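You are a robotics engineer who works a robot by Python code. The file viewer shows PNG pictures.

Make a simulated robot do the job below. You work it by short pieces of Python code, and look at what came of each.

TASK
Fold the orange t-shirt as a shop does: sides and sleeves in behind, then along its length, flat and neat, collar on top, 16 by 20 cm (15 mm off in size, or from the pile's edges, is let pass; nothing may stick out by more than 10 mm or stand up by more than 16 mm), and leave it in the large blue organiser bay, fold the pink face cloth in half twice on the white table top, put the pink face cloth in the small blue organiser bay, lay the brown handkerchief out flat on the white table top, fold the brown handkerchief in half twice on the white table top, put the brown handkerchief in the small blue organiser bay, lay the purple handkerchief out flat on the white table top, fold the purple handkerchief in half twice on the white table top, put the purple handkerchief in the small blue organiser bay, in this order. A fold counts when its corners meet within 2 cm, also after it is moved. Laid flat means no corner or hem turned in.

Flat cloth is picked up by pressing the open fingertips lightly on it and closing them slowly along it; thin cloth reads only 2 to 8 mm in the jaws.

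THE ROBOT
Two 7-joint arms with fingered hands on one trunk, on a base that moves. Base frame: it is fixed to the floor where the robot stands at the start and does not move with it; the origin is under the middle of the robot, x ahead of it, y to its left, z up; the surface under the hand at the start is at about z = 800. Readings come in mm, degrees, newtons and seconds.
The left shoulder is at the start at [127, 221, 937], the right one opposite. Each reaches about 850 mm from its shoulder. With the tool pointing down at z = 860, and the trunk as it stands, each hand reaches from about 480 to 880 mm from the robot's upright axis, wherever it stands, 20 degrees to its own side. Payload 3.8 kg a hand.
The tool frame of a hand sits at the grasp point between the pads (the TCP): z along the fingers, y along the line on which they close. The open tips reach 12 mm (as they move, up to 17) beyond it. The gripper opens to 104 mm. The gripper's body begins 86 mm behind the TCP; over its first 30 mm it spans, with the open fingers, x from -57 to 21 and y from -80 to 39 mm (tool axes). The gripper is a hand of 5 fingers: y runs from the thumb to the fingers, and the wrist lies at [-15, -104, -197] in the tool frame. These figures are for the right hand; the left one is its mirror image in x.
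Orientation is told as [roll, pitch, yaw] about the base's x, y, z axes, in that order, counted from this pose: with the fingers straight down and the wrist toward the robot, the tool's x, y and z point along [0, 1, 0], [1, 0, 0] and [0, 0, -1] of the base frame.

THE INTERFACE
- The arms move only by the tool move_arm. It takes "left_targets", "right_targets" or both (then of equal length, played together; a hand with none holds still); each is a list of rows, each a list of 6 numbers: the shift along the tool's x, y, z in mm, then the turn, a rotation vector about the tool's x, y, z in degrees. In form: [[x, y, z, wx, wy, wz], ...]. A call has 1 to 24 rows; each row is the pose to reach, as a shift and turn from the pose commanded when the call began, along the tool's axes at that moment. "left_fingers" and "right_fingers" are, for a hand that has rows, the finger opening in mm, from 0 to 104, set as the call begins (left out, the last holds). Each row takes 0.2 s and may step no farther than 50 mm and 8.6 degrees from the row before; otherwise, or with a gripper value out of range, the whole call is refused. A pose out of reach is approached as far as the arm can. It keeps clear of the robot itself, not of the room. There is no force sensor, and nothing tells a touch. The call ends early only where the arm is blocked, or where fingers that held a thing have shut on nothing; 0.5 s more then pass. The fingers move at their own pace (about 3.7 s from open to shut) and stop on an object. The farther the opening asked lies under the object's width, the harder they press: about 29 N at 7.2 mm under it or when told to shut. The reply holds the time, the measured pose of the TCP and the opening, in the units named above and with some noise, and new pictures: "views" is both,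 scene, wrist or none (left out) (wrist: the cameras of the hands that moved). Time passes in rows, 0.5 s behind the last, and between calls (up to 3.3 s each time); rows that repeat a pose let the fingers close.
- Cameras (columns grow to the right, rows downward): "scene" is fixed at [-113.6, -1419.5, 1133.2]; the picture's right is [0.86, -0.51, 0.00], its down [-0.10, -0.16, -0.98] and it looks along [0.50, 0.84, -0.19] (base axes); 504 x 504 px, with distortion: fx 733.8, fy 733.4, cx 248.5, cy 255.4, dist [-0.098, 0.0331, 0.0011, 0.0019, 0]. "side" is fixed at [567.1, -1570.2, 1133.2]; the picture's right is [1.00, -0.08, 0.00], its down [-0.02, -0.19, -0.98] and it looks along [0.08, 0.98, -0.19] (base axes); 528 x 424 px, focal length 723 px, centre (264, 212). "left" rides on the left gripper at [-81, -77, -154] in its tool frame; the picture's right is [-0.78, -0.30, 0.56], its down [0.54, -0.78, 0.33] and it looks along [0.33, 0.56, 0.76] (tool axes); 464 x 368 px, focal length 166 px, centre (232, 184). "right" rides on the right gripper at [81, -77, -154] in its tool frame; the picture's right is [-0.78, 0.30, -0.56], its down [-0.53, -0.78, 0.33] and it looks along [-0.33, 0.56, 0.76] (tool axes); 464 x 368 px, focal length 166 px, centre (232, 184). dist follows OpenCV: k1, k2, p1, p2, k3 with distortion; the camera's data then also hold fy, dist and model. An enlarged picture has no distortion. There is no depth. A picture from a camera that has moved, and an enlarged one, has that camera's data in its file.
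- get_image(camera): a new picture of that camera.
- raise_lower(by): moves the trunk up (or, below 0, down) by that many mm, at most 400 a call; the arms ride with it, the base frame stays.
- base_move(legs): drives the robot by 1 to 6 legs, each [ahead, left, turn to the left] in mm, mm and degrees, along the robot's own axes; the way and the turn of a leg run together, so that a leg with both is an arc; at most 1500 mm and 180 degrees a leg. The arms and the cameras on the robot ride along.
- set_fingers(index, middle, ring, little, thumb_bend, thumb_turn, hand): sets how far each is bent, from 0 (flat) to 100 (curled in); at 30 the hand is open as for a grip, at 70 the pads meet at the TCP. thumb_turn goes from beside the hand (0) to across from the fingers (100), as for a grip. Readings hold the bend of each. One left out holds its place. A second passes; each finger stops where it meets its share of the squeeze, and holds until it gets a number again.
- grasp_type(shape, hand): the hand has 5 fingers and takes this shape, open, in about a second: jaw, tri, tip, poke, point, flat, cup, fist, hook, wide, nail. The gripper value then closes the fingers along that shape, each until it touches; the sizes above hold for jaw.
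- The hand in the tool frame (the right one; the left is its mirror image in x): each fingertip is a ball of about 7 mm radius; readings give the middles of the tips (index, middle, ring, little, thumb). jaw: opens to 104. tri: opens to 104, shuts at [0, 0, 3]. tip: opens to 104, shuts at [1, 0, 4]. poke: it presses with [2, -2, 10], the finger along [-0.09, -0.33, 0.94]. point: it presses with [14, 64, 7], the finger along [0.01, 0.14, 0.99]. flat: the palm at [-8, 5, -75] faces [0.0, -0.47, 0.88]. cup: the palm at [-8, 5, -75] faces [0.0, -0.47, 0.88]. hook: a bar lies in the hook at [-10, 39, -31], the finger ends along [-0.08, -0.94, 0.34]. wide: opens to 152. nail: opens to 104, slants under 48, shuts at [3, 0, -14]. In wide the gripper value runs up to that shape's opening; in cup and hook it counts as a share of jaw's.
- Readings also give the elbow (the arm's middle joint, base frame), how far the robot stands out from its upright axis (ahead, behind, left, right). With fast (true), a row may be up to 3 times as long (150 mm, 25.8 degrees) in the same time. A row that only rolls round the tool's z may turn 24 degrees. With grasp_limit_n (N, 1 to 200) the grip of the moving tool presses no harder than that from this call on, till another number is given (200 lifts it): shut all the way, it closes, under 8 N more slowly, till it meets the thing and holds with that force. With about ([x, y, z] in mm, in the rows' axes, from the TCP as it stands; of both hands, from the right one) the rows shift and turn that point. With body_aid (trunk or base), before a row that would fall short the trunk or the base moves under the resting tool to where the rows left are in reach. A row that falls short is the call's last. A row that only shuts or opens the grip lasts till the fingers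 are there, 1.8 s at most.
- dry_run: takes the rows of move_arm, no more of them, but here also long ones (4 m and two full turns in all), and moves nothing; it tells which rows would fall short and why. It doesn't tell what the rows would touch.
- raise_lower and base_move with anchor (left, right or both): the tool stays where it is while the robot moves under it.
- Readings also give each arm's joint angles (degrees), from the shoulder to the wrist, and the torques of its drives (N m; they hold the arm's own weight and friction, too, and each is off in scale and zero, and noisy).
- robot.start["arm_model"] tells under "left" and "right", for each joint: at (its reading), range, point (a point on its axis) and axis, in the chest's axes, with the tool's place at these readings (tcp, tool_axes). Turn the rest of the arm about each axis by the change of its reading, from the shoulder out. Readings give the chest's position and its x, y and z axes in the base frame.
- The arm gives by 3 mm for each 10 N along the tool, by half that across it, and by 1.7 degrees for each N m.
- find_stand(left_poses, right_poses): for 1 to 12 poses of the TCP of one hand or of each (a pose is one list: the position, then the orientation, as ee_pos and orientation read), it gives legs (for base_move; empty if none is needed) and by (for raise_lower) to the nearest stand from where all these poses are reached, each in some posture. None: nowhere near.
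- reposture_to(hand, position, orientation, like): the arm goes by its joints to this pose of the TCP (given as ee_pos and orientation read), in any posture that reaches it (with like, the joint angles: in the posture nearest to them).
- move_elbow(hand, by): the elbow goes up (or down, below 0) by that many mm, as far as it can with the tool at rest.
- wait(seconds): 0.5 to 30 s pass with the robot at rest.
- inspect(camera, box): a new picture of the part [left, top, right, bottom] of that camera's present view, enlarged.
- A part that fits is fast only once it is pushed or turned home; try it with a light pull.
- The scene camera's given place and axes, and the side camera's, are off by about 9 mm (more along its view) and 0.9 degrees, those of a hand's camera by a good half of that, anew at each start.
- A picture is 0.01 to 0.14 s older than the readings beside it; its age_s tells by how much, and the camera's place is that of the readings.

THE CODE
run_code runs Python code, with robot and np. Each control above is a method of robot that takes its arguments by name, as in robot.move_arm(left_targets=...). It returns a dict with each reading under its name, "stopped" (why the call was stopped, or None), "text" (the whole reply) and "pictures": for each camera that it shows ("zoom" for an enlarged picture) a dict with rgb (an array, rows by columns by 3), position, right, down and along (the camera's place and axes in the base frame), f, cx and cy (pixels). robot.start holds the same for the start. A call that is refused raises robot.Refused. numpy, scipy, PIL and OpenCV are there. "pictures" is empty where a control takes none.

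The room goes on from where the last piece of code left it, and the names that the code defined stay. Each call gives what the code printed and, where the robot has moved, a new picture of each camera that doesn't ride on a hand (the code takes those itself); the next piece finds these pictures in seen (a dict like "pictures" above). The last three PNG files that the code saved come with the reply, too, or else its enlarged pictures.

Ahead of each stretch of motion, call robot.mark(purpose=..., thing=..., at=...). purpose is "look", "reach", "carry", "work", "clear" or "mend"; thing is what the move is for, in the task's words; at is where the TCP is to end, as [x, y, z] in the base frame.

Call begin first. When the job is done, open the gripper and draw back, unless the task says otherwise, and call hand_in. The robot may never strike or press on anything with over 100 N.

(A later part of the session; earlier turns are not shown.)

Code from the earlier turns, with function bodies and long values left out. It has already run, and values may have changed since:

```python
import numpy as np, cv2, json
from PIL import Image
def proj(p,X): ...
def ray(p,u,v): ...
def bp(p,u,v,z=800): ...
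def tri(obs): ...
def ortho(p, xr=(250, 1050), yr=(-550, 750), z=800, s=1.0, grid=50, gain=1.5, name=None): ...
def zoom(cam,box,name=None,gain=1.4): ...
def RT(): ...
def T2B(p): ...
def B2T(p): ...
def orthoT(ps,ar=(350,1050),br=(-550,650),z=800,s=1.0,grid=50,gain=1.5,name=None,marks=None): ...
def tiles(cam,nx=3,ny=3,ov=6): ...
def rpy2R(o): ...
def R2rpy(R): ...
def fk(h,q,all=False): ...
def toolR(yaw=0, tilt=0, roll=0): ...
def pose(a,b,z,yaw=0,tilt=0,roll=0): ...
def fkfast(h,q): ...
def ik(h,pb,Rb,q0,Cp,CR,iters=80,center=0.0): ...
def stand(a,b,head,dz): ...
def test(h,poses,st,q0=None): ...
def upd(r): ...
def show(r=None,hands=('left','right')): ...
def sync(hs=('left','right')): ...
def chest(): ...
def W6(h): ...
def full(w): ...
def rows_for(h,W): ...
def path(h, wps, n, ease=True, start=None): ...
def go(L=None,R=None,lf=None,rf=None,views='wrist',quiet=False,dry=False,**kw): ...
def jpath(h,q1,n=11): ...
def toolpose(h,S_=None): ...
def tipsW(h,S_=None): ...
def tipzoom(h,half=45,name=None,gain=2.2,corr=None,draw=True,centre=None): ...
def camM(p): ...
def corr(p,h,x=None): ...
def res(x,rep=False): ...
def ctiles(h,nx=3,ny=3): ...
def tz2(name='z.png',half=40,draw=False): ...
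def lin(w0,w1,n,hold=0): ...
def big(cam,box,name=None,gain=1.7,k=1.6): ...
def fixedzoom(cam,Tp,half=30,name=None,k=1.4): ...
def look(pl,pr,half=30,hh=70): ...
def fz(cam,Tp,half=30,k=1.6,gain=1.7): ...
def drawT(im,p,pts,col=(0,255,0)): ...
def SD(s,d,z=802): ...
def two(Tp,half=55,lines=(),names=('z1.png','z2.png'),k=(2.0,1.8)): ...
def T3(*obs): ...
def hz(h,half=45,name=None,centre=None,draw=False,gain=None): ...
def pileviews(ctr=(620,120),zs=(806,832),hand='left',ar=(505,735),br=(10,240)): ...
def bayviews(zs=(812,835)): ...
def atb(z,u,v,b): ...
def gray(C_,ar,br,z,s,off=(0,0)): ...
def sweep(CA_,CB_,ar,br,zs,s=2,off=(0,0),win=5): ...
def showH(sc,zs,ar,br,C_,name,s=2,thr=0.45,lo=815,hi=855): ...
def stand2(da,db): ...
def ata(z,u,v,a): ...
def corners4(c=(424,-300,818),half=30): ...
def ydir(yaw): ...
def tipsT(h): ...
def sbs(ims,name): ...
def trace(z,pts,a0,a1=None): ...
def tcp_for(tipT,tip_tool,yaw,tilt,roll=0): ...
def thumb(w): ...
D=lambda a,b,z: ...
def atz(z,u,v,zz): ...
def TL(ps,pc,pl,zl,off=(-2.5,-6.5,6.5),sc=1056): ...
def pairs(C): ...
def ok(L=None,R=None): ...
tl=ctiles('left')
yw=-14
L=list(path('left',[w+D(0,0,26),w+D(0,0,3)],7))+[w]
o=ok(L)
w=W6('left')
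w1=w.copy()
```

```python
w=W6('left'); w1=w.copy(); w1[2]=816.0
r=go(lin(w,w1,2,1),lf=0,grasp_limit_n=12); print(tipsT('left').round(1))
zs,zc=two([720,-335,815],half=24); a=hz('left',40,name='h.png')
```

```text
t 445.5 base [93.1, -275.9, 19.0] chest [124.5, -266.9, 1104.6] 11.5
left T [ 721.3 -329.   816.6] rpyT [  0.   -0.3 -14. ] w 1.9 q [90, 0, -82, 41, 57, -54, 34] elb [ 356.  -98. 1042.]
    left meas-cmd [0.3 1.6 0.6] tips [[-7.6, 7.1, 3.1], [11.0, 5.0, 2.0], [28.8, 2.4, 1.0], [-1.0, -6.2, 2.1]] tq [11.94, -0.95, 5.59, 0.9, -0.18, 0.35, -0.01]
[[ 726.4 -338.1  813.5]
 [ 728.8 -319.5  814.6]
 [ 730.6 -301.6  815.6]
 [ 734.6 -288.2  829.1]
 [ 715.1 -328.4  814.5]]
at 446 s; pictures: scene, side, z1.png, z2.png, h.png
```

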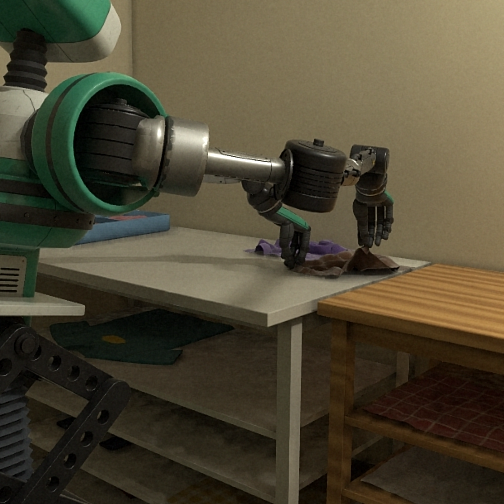

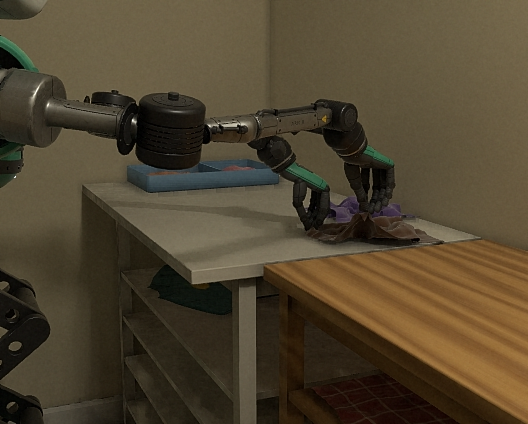

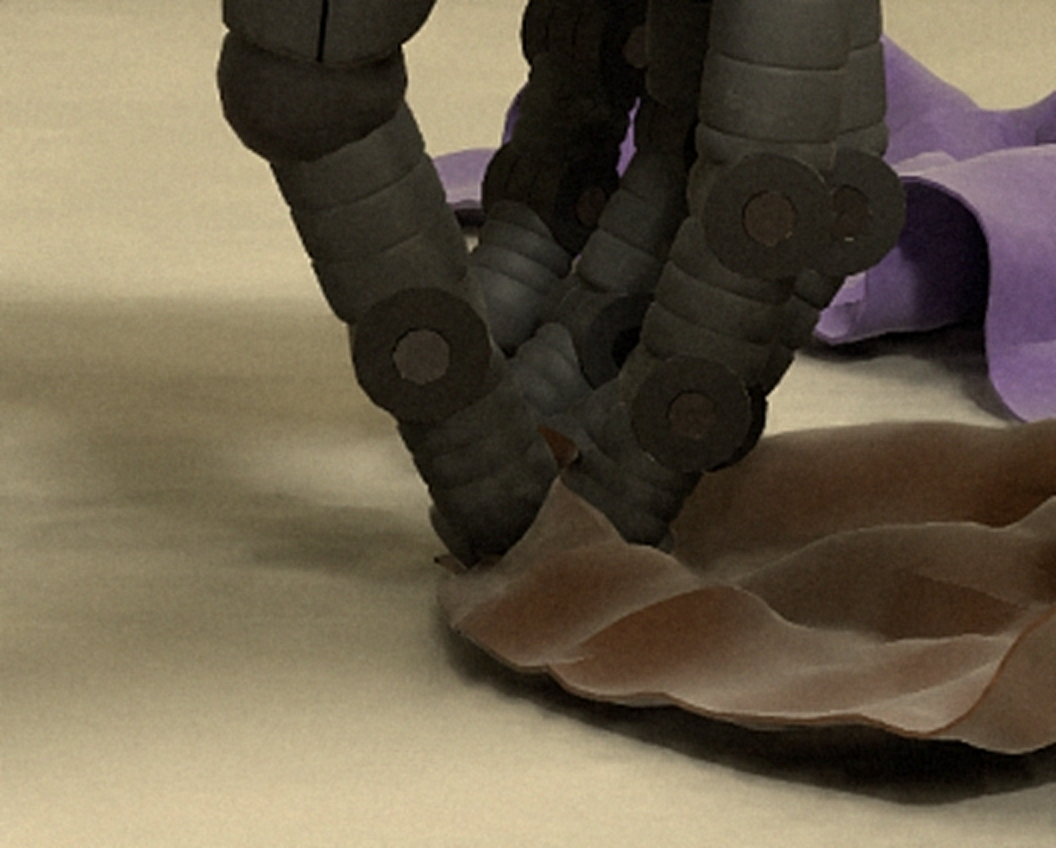

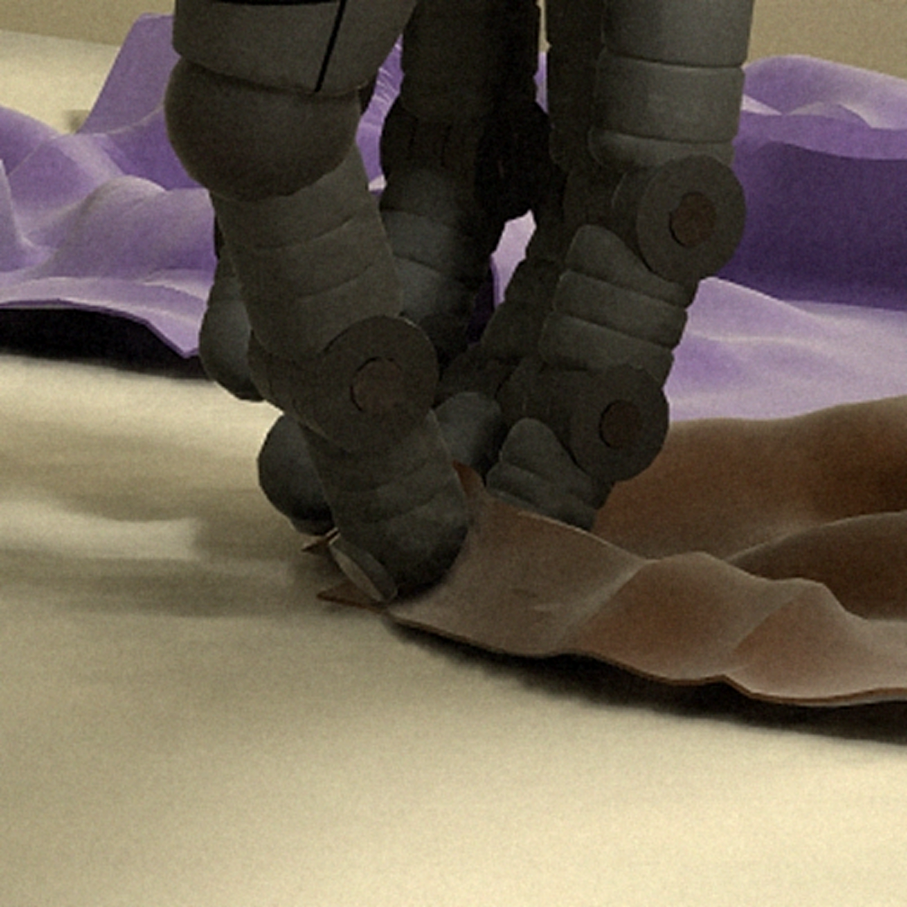

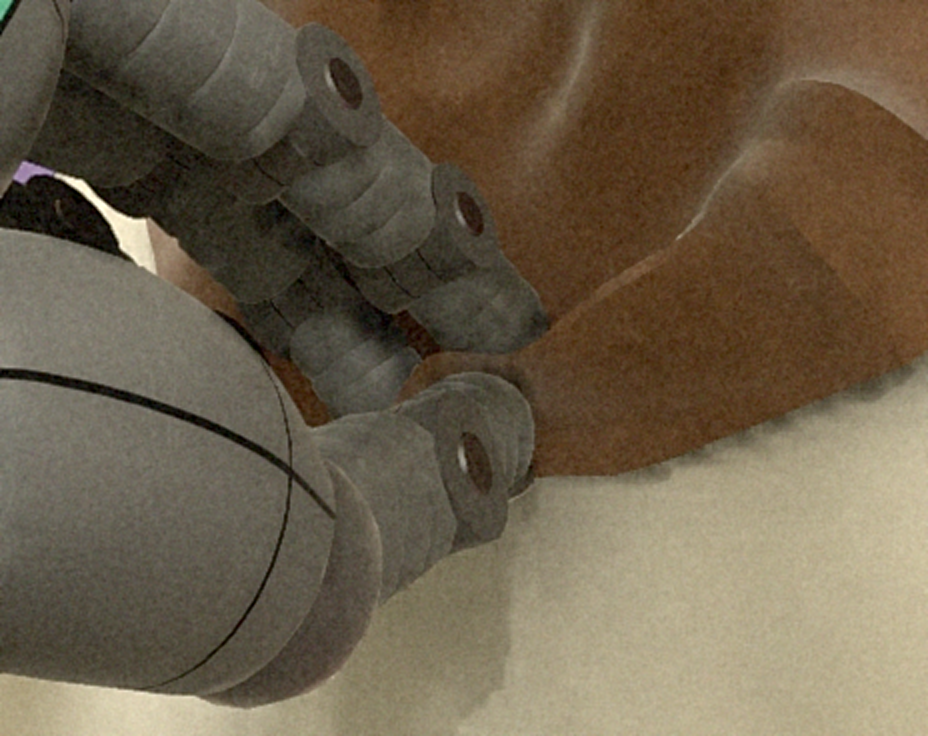

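```python
wl=W6('left'); wr=W6('right')
robot.mark(purpose='work',thing='brown handkerchief',at=list(T2B([745,-300,985])))
L=path('left',[[724,-330,840,-14,3,0],[735,-318,900,-14,10,0],[748,-290,990,-12,18,0]],11)
R=path('right',[[748,-493,895,25,10,0],[750,-490,985,16,18,0]],11)
o=ok(L,R); print(o[0] or o[1])
if o[0]:
    r=go(L,R)
    zs,zc=two([780,-400,900],half=85)
```

```text
True
t 448.2 base [93.1, -275.9, 19.0] chest [124.5, -267.0, 1105.4] 11.4
left T [ 748.4 -289.   989.8] rpyT [ -0.1 -18.1 -11.8] w 1.3 q [101, 16, -81, 65, 49, -55, 46] elb [ 357.  -17. 1100.]
right T [ 750.4 -488.9  985. ] rpyT [ -0.1 -18.1  16.4] w 0.0 q [95, 42, -72, 74, 66, -48, 19] elb [ 307. -686. 1080.]
    left meas-cmd [ 0.4  1.  -0.2] tips [[-7.6, 7.1, 3.1], [11.3, 6.1, 3.3], [28.8, 2.4, 1.0], [-1.0, -6.2, 2.1]] tq [12.57, -0.34, 8.94, 0.15, -0.77, 0.59, -0.03]
    right meas-cmd [0.4 1.1 0. ] tips [[7.1, 0.5, 3.3], [-11.5, 3.5, 6.4], [-27.9, -1.3, 0.0], [-1.8, 2.5, 1.6]] tq [14.49, 2.37, 10.14, 1.6, -0.15, 1.08, 0.04]
at 448 s; pictures: scene, side, z1.png, z2.png
```

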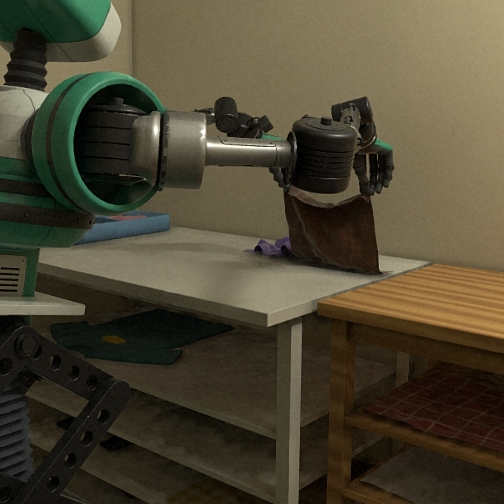

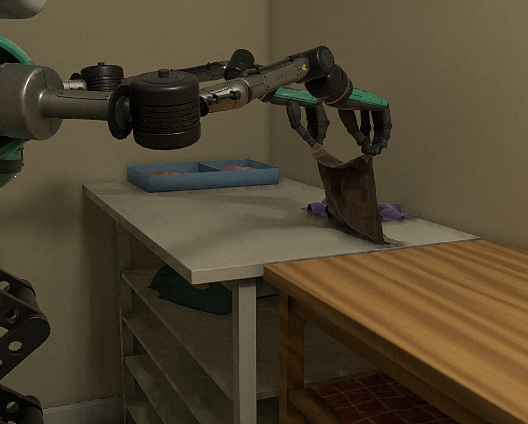

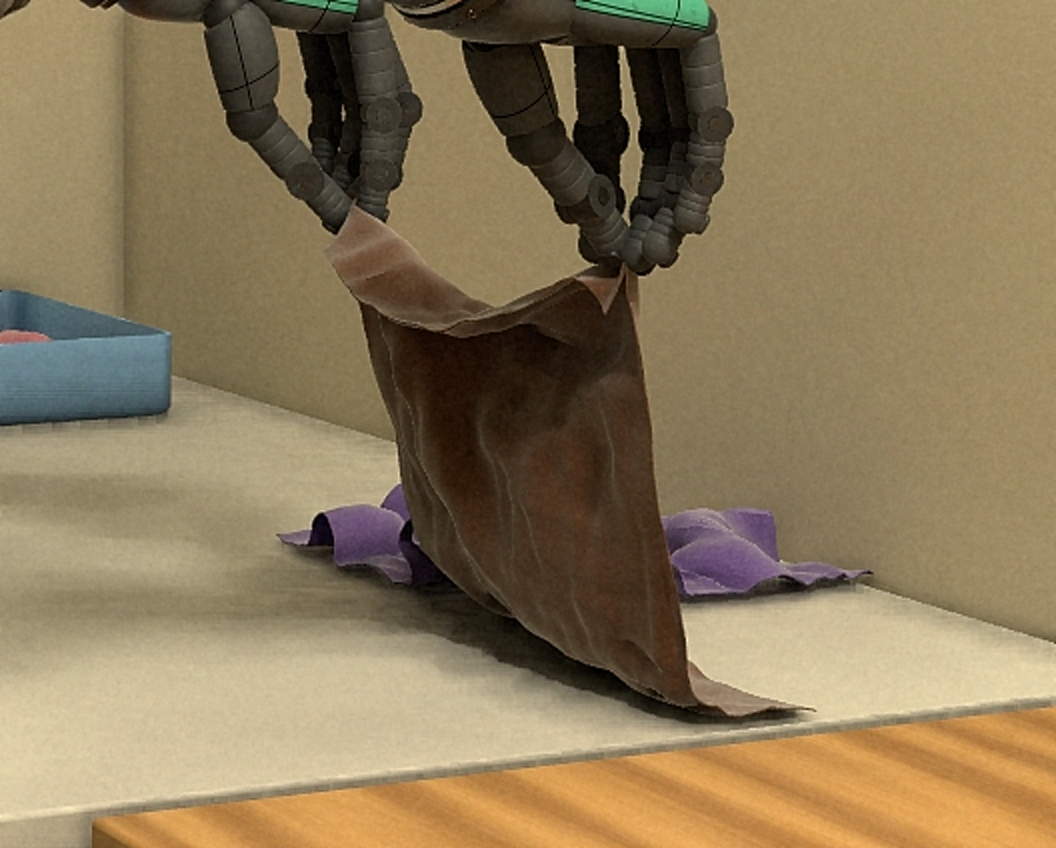

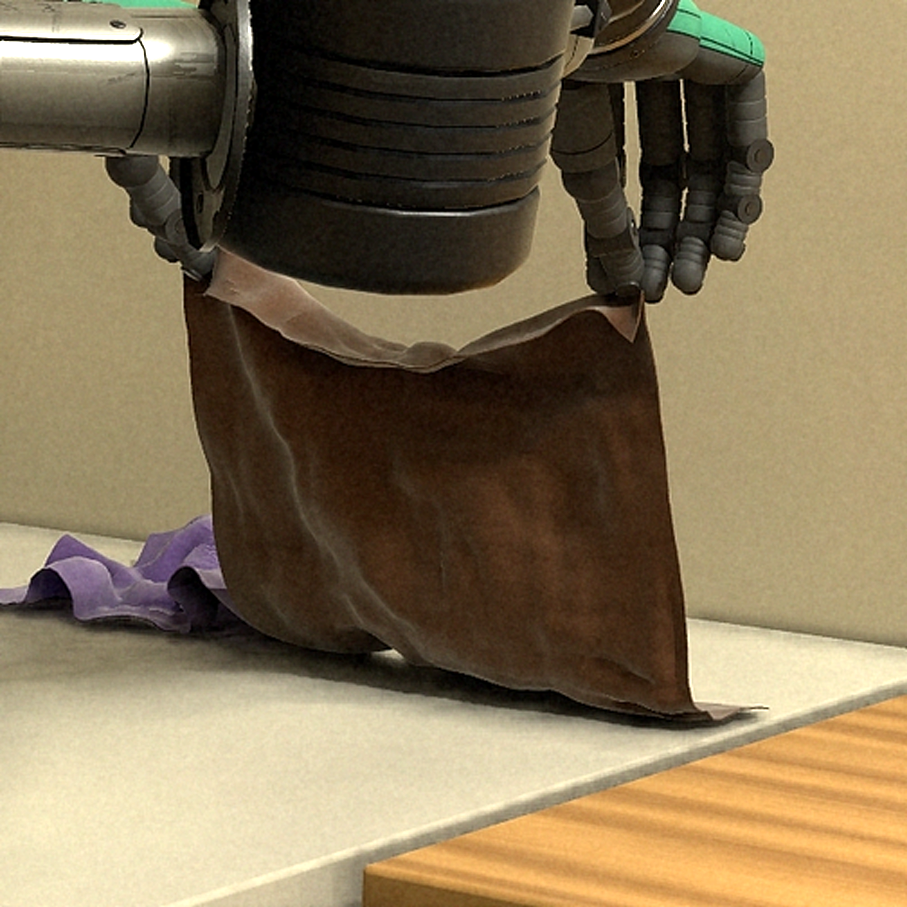

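```python
robot.mark(purpose='work',thing='brown handkerchief',at=list(T2B([750,-170,1100])))
L=path('left',[[748,-272,1075,-9,24,0],[749,-225,1100,-6,26,0],[750,-170,1100,-4,26,0]],13)
R=path('right',[[750,-489,1070,13,24,0],[750,-452,1095,10,26,0],[750,-405,1095,8,26,0]],13)
o=ok(L,R); print(o[0] or o[1])
if o[0]:
    r=go(L,R)
    zs,zc=two([750,-290,950],half=85)
```

```text
True
t 451.4 base [93.1, -275.9, 19.0] chest [123.9, -266.6, 1107.0] 11.3
left T [ 750.5 -168.9 1099.4] rpyT [ -0.1 -26.   -4. ] w 1.0 q [107, 32, -76, 76, 48, -60, 46] elb [ 329.   58. 1132.]
right T [ 750.8 -402.3 1095. ] rpyT [  0.1 -25.9   8. ] w 0.0 q [104, 32, -72, 76, 49, -58, 42] elb [ 333. -641. 1121.]
    left meas-cmd [ 0.5  1.1 -0.6] tips [[-7.0, 7.2, 5.0], [11.3, 6.1, 3.3], [27.9, 2.4, 0.8], [0.2, -4.9, 1.2]] tq [11.68, 1.55, 9.45, -0.6, -1.49, 0.27, -0.12]
    right meas-cmd [0.8 2.7 0. ] tips [[7.1, 0.5, 3.3], [-11.5, 3.5, 6.4], [-27.9, -1.3, 0.0], [-1.8, 2.5, 1.6]] tq [15.49, 2.83, 10.22, -0.38, -1.31, 0.35, 0.0]
at 452 s; pictures: scene, side, z1.png, z2.png
```

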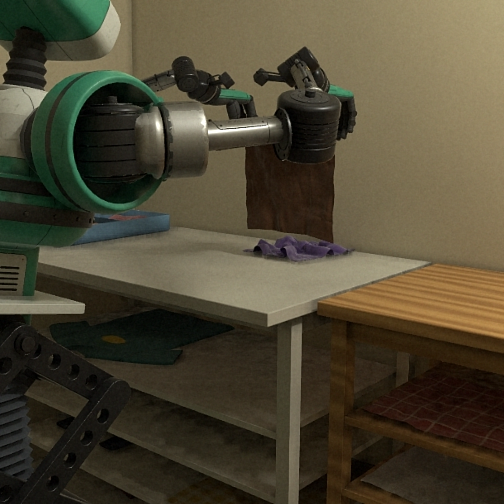

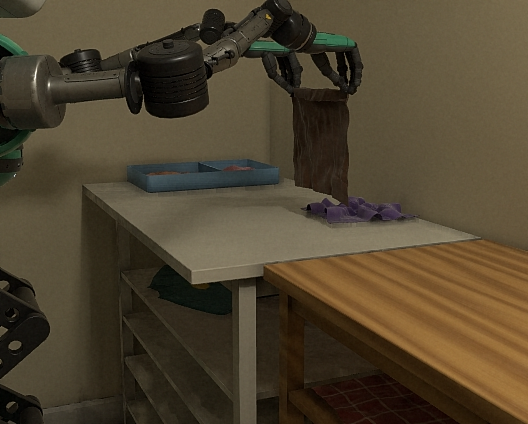

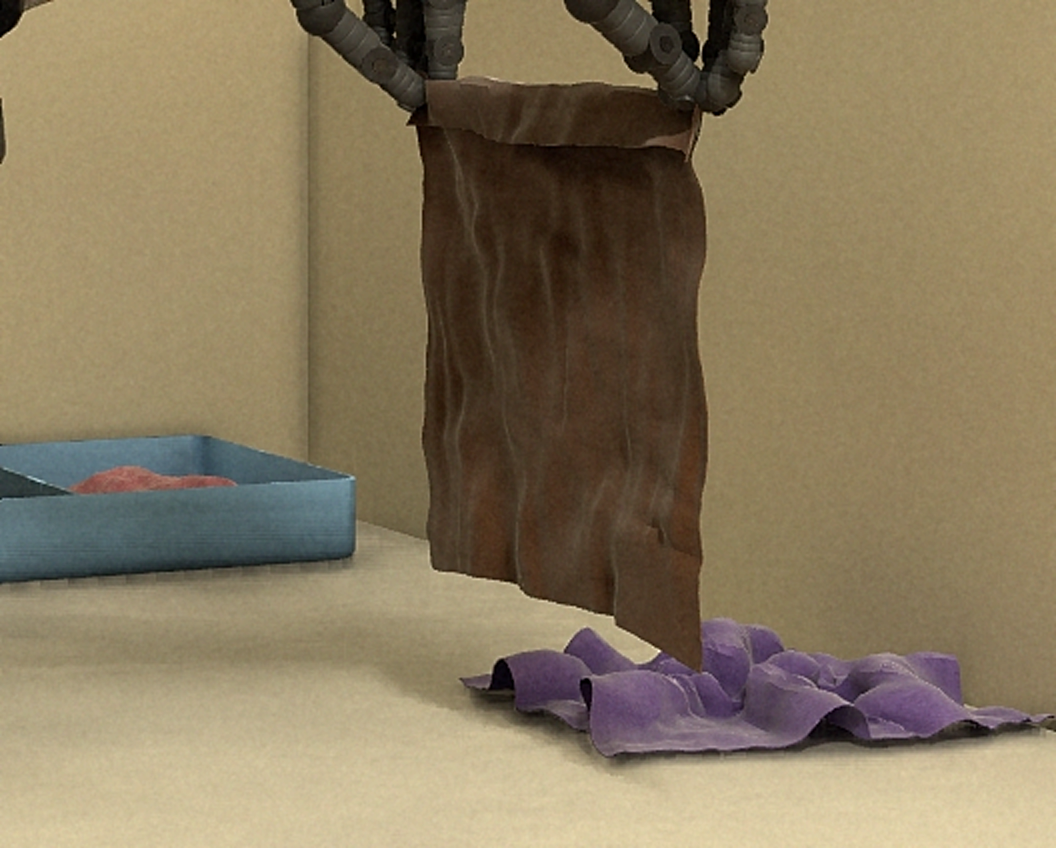

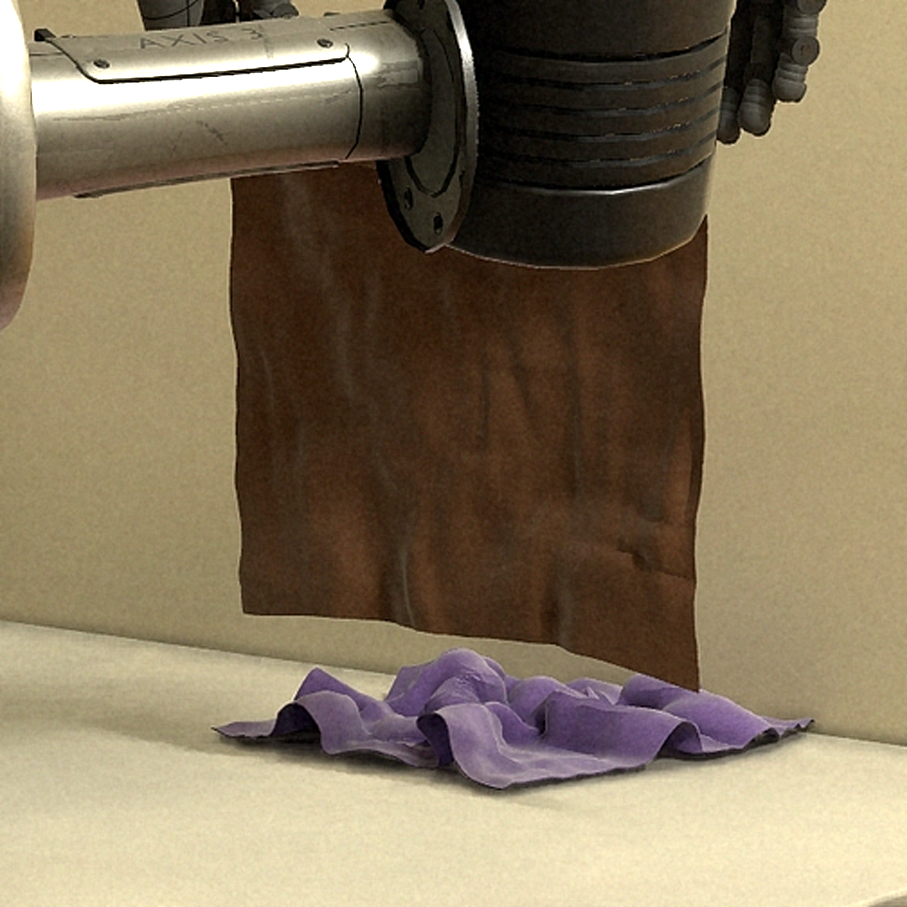

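```python
BL=T3((zs,431,568),(zc,243,612)); BR=T3((zs,702,672),(zc,698,690))
print(np.linalg.norm(BL-BR))
a=hz('left',50,gain=2.4); b=hz('right',50); sbs([a[1],b[1]],'h.png')
z,im=fz('side',[750,-290,1085],half=30); Image.fromarray(im).save('z1.png')
```

```text
[ 770.  -153.7  867.3] [array([-0.1, -1.2]), array([0.3, 1.1])]
[ 772.  -403.4  859.5] [array([-0.1, -1.6]), array([0.4, 1.5])]
249.80871493532536
at 452 s; pictures: h.png, z1.png
```

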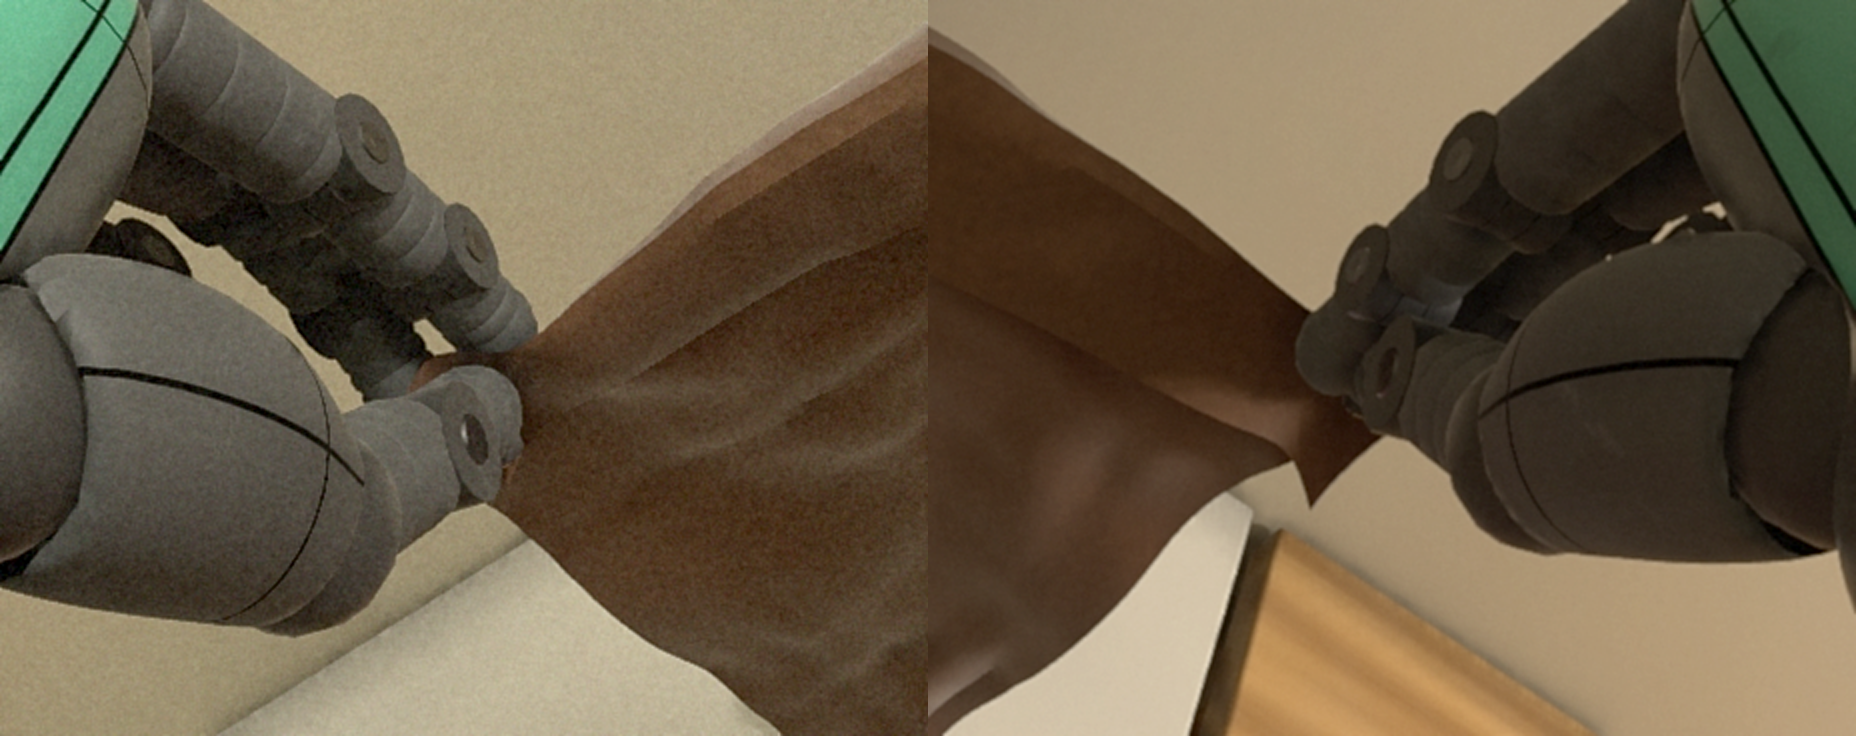

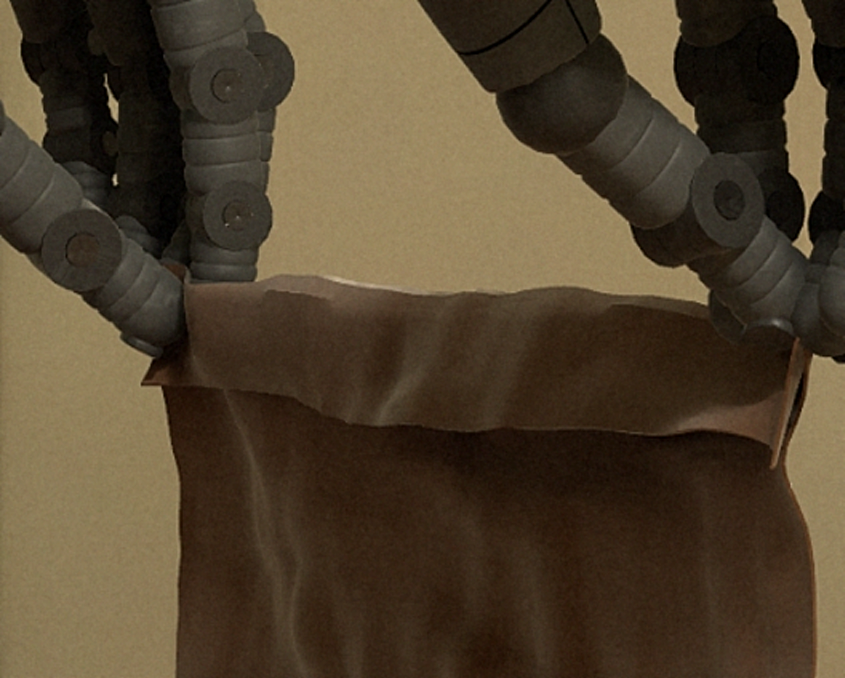

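```python
robot.mark(purpose='work',thing='brown handkerchief',at=list(T2B([510,-171,848])))
prof=[(746,1048,24),(716,1018,21),(662,978,15),(598,928,9),(545,880,3),(510,848,-2)]
L=path('left',[[a_,-171,z_,-4,t_,0] for a_,z_,t_ in prof],20)
R=path('right',[[a_,-403,z_-2-(1048-z_)/200*0,8,t_,0] for a_,z_,t_ in prof],20)
o=ok(L,R); print(o[0] or o[1])
if o[0]:
    r=go(L,R)
    zs,zc=two([600,-290,830],half=60)
    a=hz('left',70,gain=2.4); b=hz('right',70); sbs([a[1],b[1]],'h.png')
```

```text
True
t 456.4 base [93.1, -276.0, 19.0] chest [124.7, -266.8, 1104.6] 11.5
left T [ 510.  -171.1  847.3] rpyT [-0.1  1.9 -3.9] w 1.0 q [90, 53, -86, 121, 49, -74, 69] elb [ 263.  144. 1059.]
right T [ 510.4 -402.   846.1] rpyT [0.1 1.7 8.1] w 0.0 q [86, 52, -82, 121, 48, -74, 65] elb [ 269. -726. 1047.]
    left meas-cmd [-0.  -0.1 -0.7] tips [[-7.0, 7.2, 5.0], [11.3, 6.1, 3.3], [27.9, 2.4, 0.8], [0.2, -4.9, 1.2]] tq [8.41, 1.28, 9.27, 0.03, -1.04, -0.11, -0.09]
    right meas-cmd [0.4 1.  0.1] tips [[7.1, 0.5, 3.3], [-10.2, 4.9, 7.1], [-27.9, -1.3, 0.0], [-1.8, 2.5, 1.6]] tq [10.13, 2.32, 9.81, 1.34, -1.0, -0.14, 0.02]
at 458 s; pictures: scene, side, z1.png, z2.png, h.png
```

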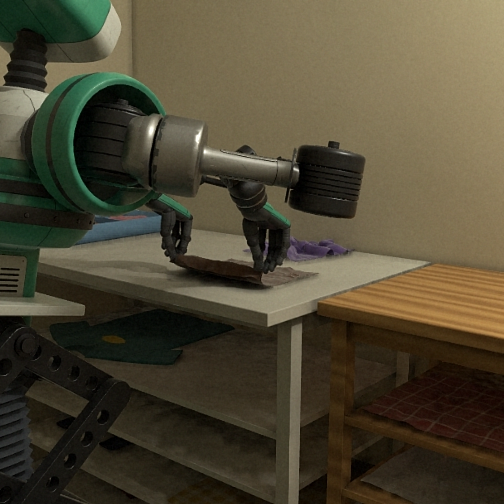

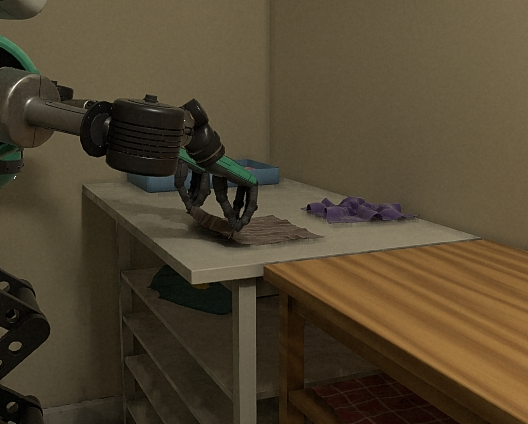

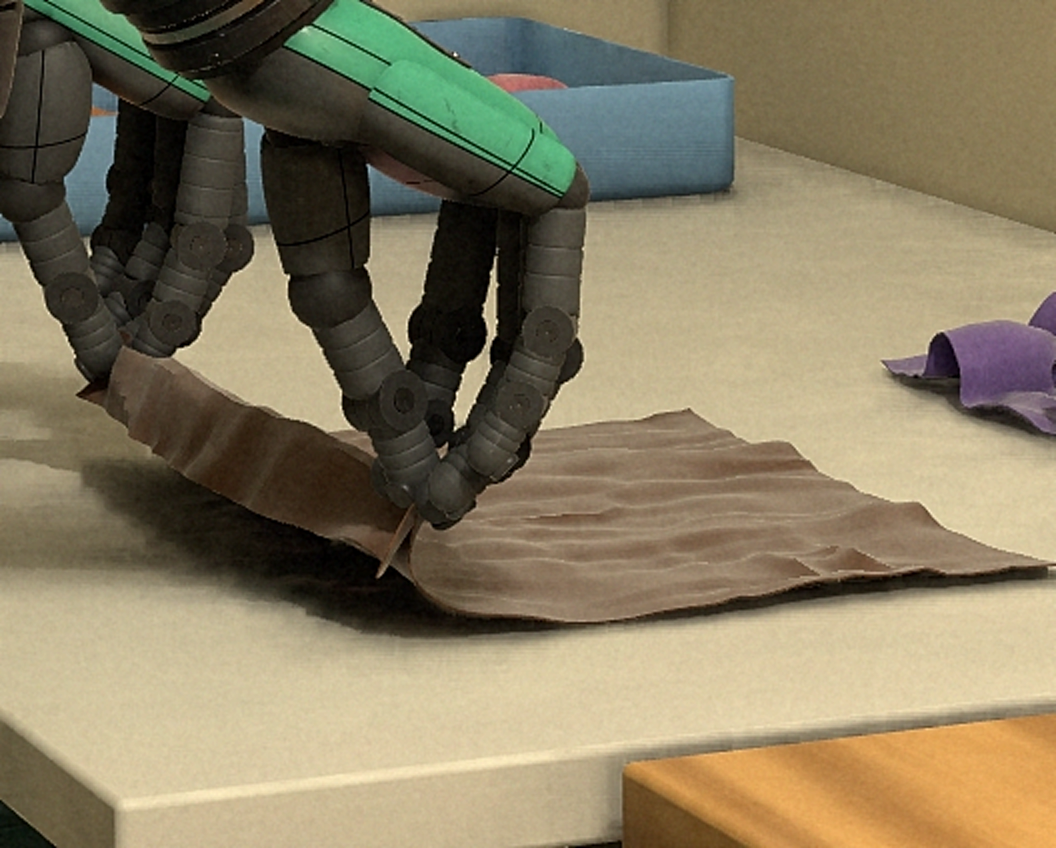

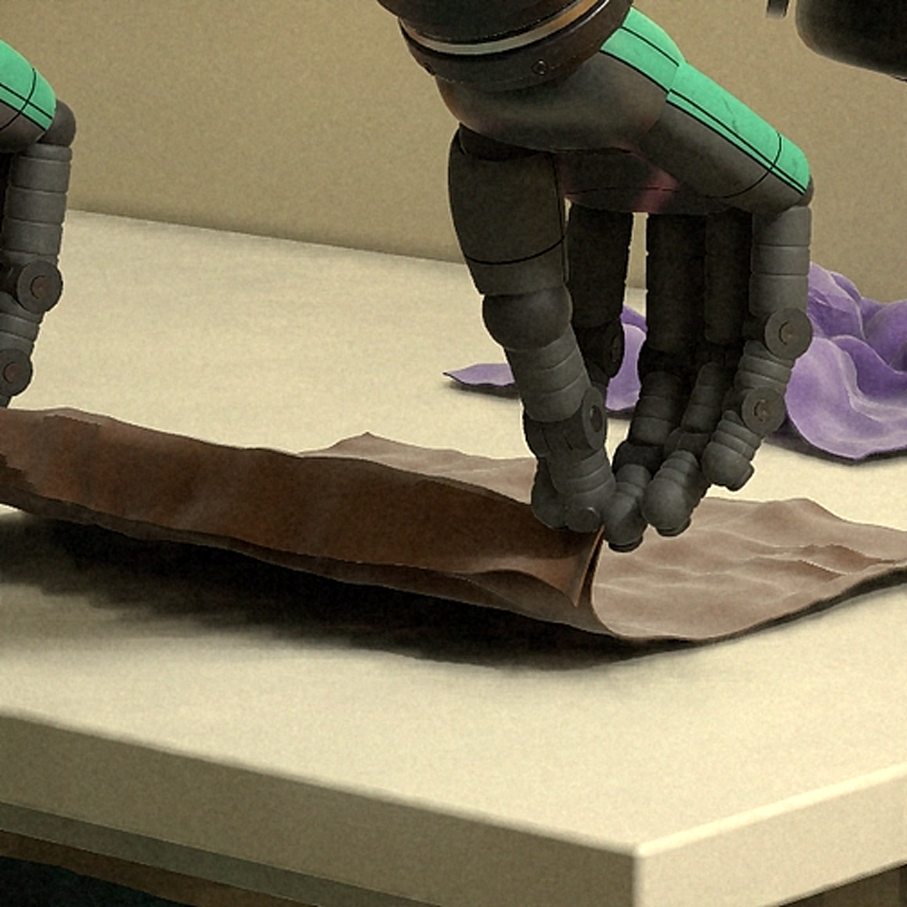

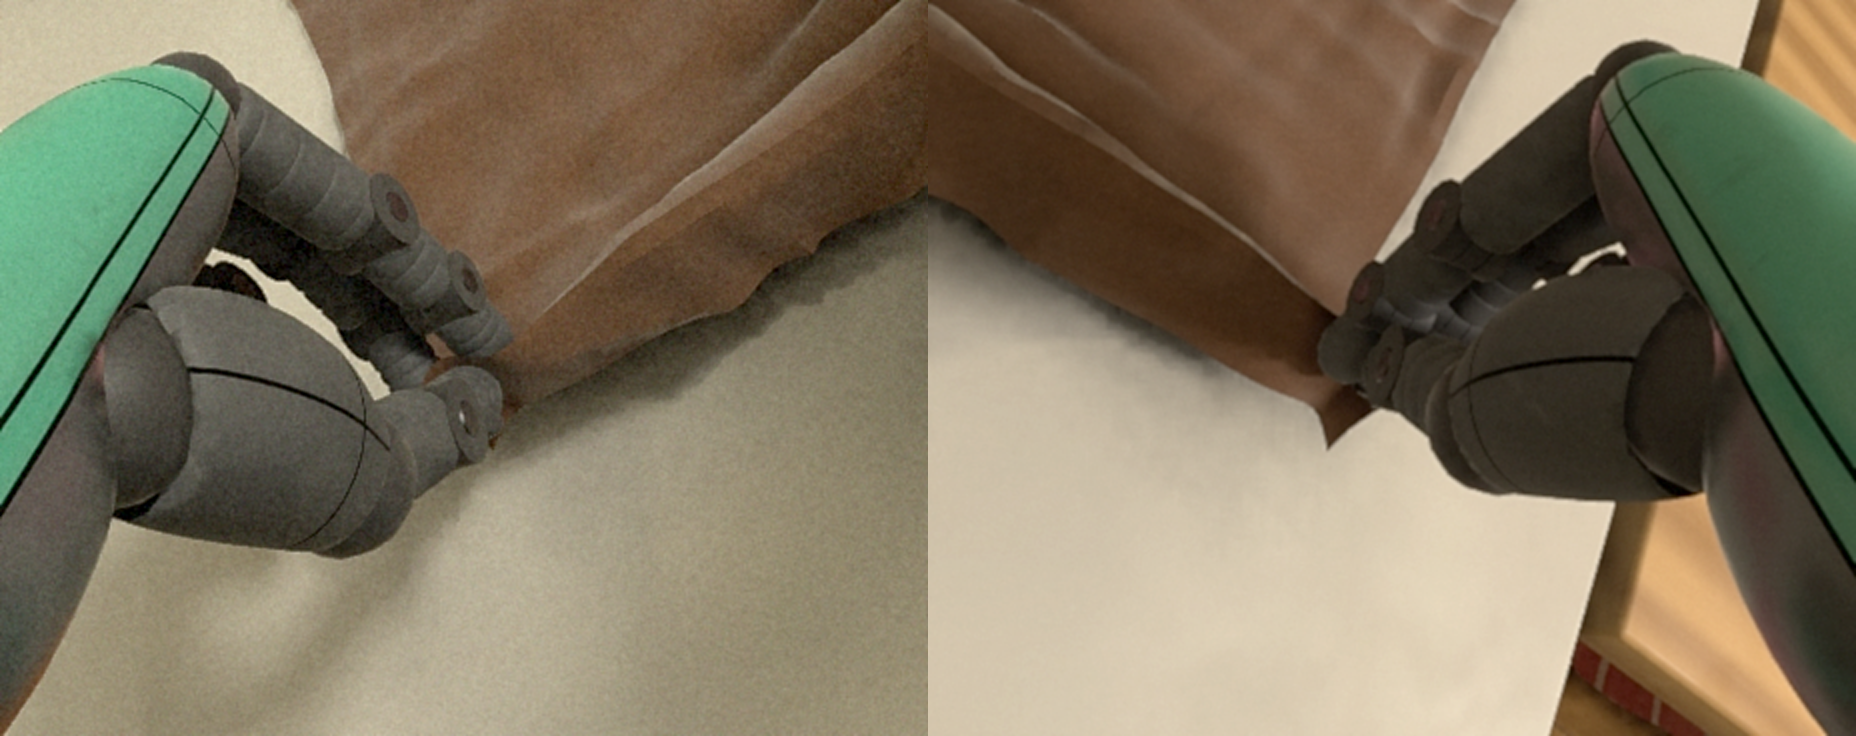

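```python
robot.mark(purpose='work',thing='brown handkerchief',at=list(T2B([518,-171,817])))
L=path('left',[[510,-171,834,-4,-3,0],[515,-171,823,-4,-1,0],[518,-171,817,-4,2,0]],6)
R=path('right',[[510,-403,831,8,-3,0],[515,-403,820,8,-1,0],[518,-403,813.5,8,3,0]],6)
r=go(L,R)
print(tipsT('left').round(1)); print(tipsT('right').round(1))
zs,zc=two([530,-330,815],half=45)
a=hz('left',55,gain=2.4); b=hz('right',55); sbs([a[1],b[1]],'h.png')
```

```text
t 459.9 base [93.1, -275.9, 19.0] chest [123.9, -267.3, 1106.1] 11.4
left T [ 518.6 -170.3  817.5] rpyT [-0.1 -1.8 -4. ] w 1.0 q [86, 53, -88, 121, 40, -70, 72] elb [ 260.  144. 1045.]
right T [ 518.  -401.7  814. ] rpyT [ 0.  -2.7  8.3] w 0.0 q [82, 53, -86, 121, 38, -69, 68] elb [ 262. -727. 1034.]
    left meas-cmd [0.6 0.7 0.5] tips [[-7.0, 7.2, 5.0], [11.3, 6.1, 3.3], [27.9, 2.4, 0.8], [0.2, -4.9, 1.2]] tq [7.84, 1.08, 8.72, 0.57, -1.09, -0.04, -0.03]
    right meas-cmd [0.  1.3 0.5] tips [[7.1, 0.5, 3.3], [-10.2, 4.9, 7.1], [-27.9, -1.3, 0.0], [-1.8, 2.5, 1.6]] tq [10.07, 3.35, 9.5, 0.86, -0.87, 0.0, 0.07]
[[ 525.4 -177.8  812.7]
 [ 525.6 -159.5  814.4]
 [ 523.  -142.7  816.7]
 [ 524.3 -127.8  830. ]
 [ 513.8 -169.8  816.1]]
[[ 517.7 -394.6  810.7]
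 [ 524.7 -411.1  807.1]
 [ 520.8 -429.5  813.9]
 [ 525.5 -444.2  826.1]
 [ 520.8 -403.2  812.5]]
at 460 s; pictures: scene, side, z1.png, z2.png, h.png
```

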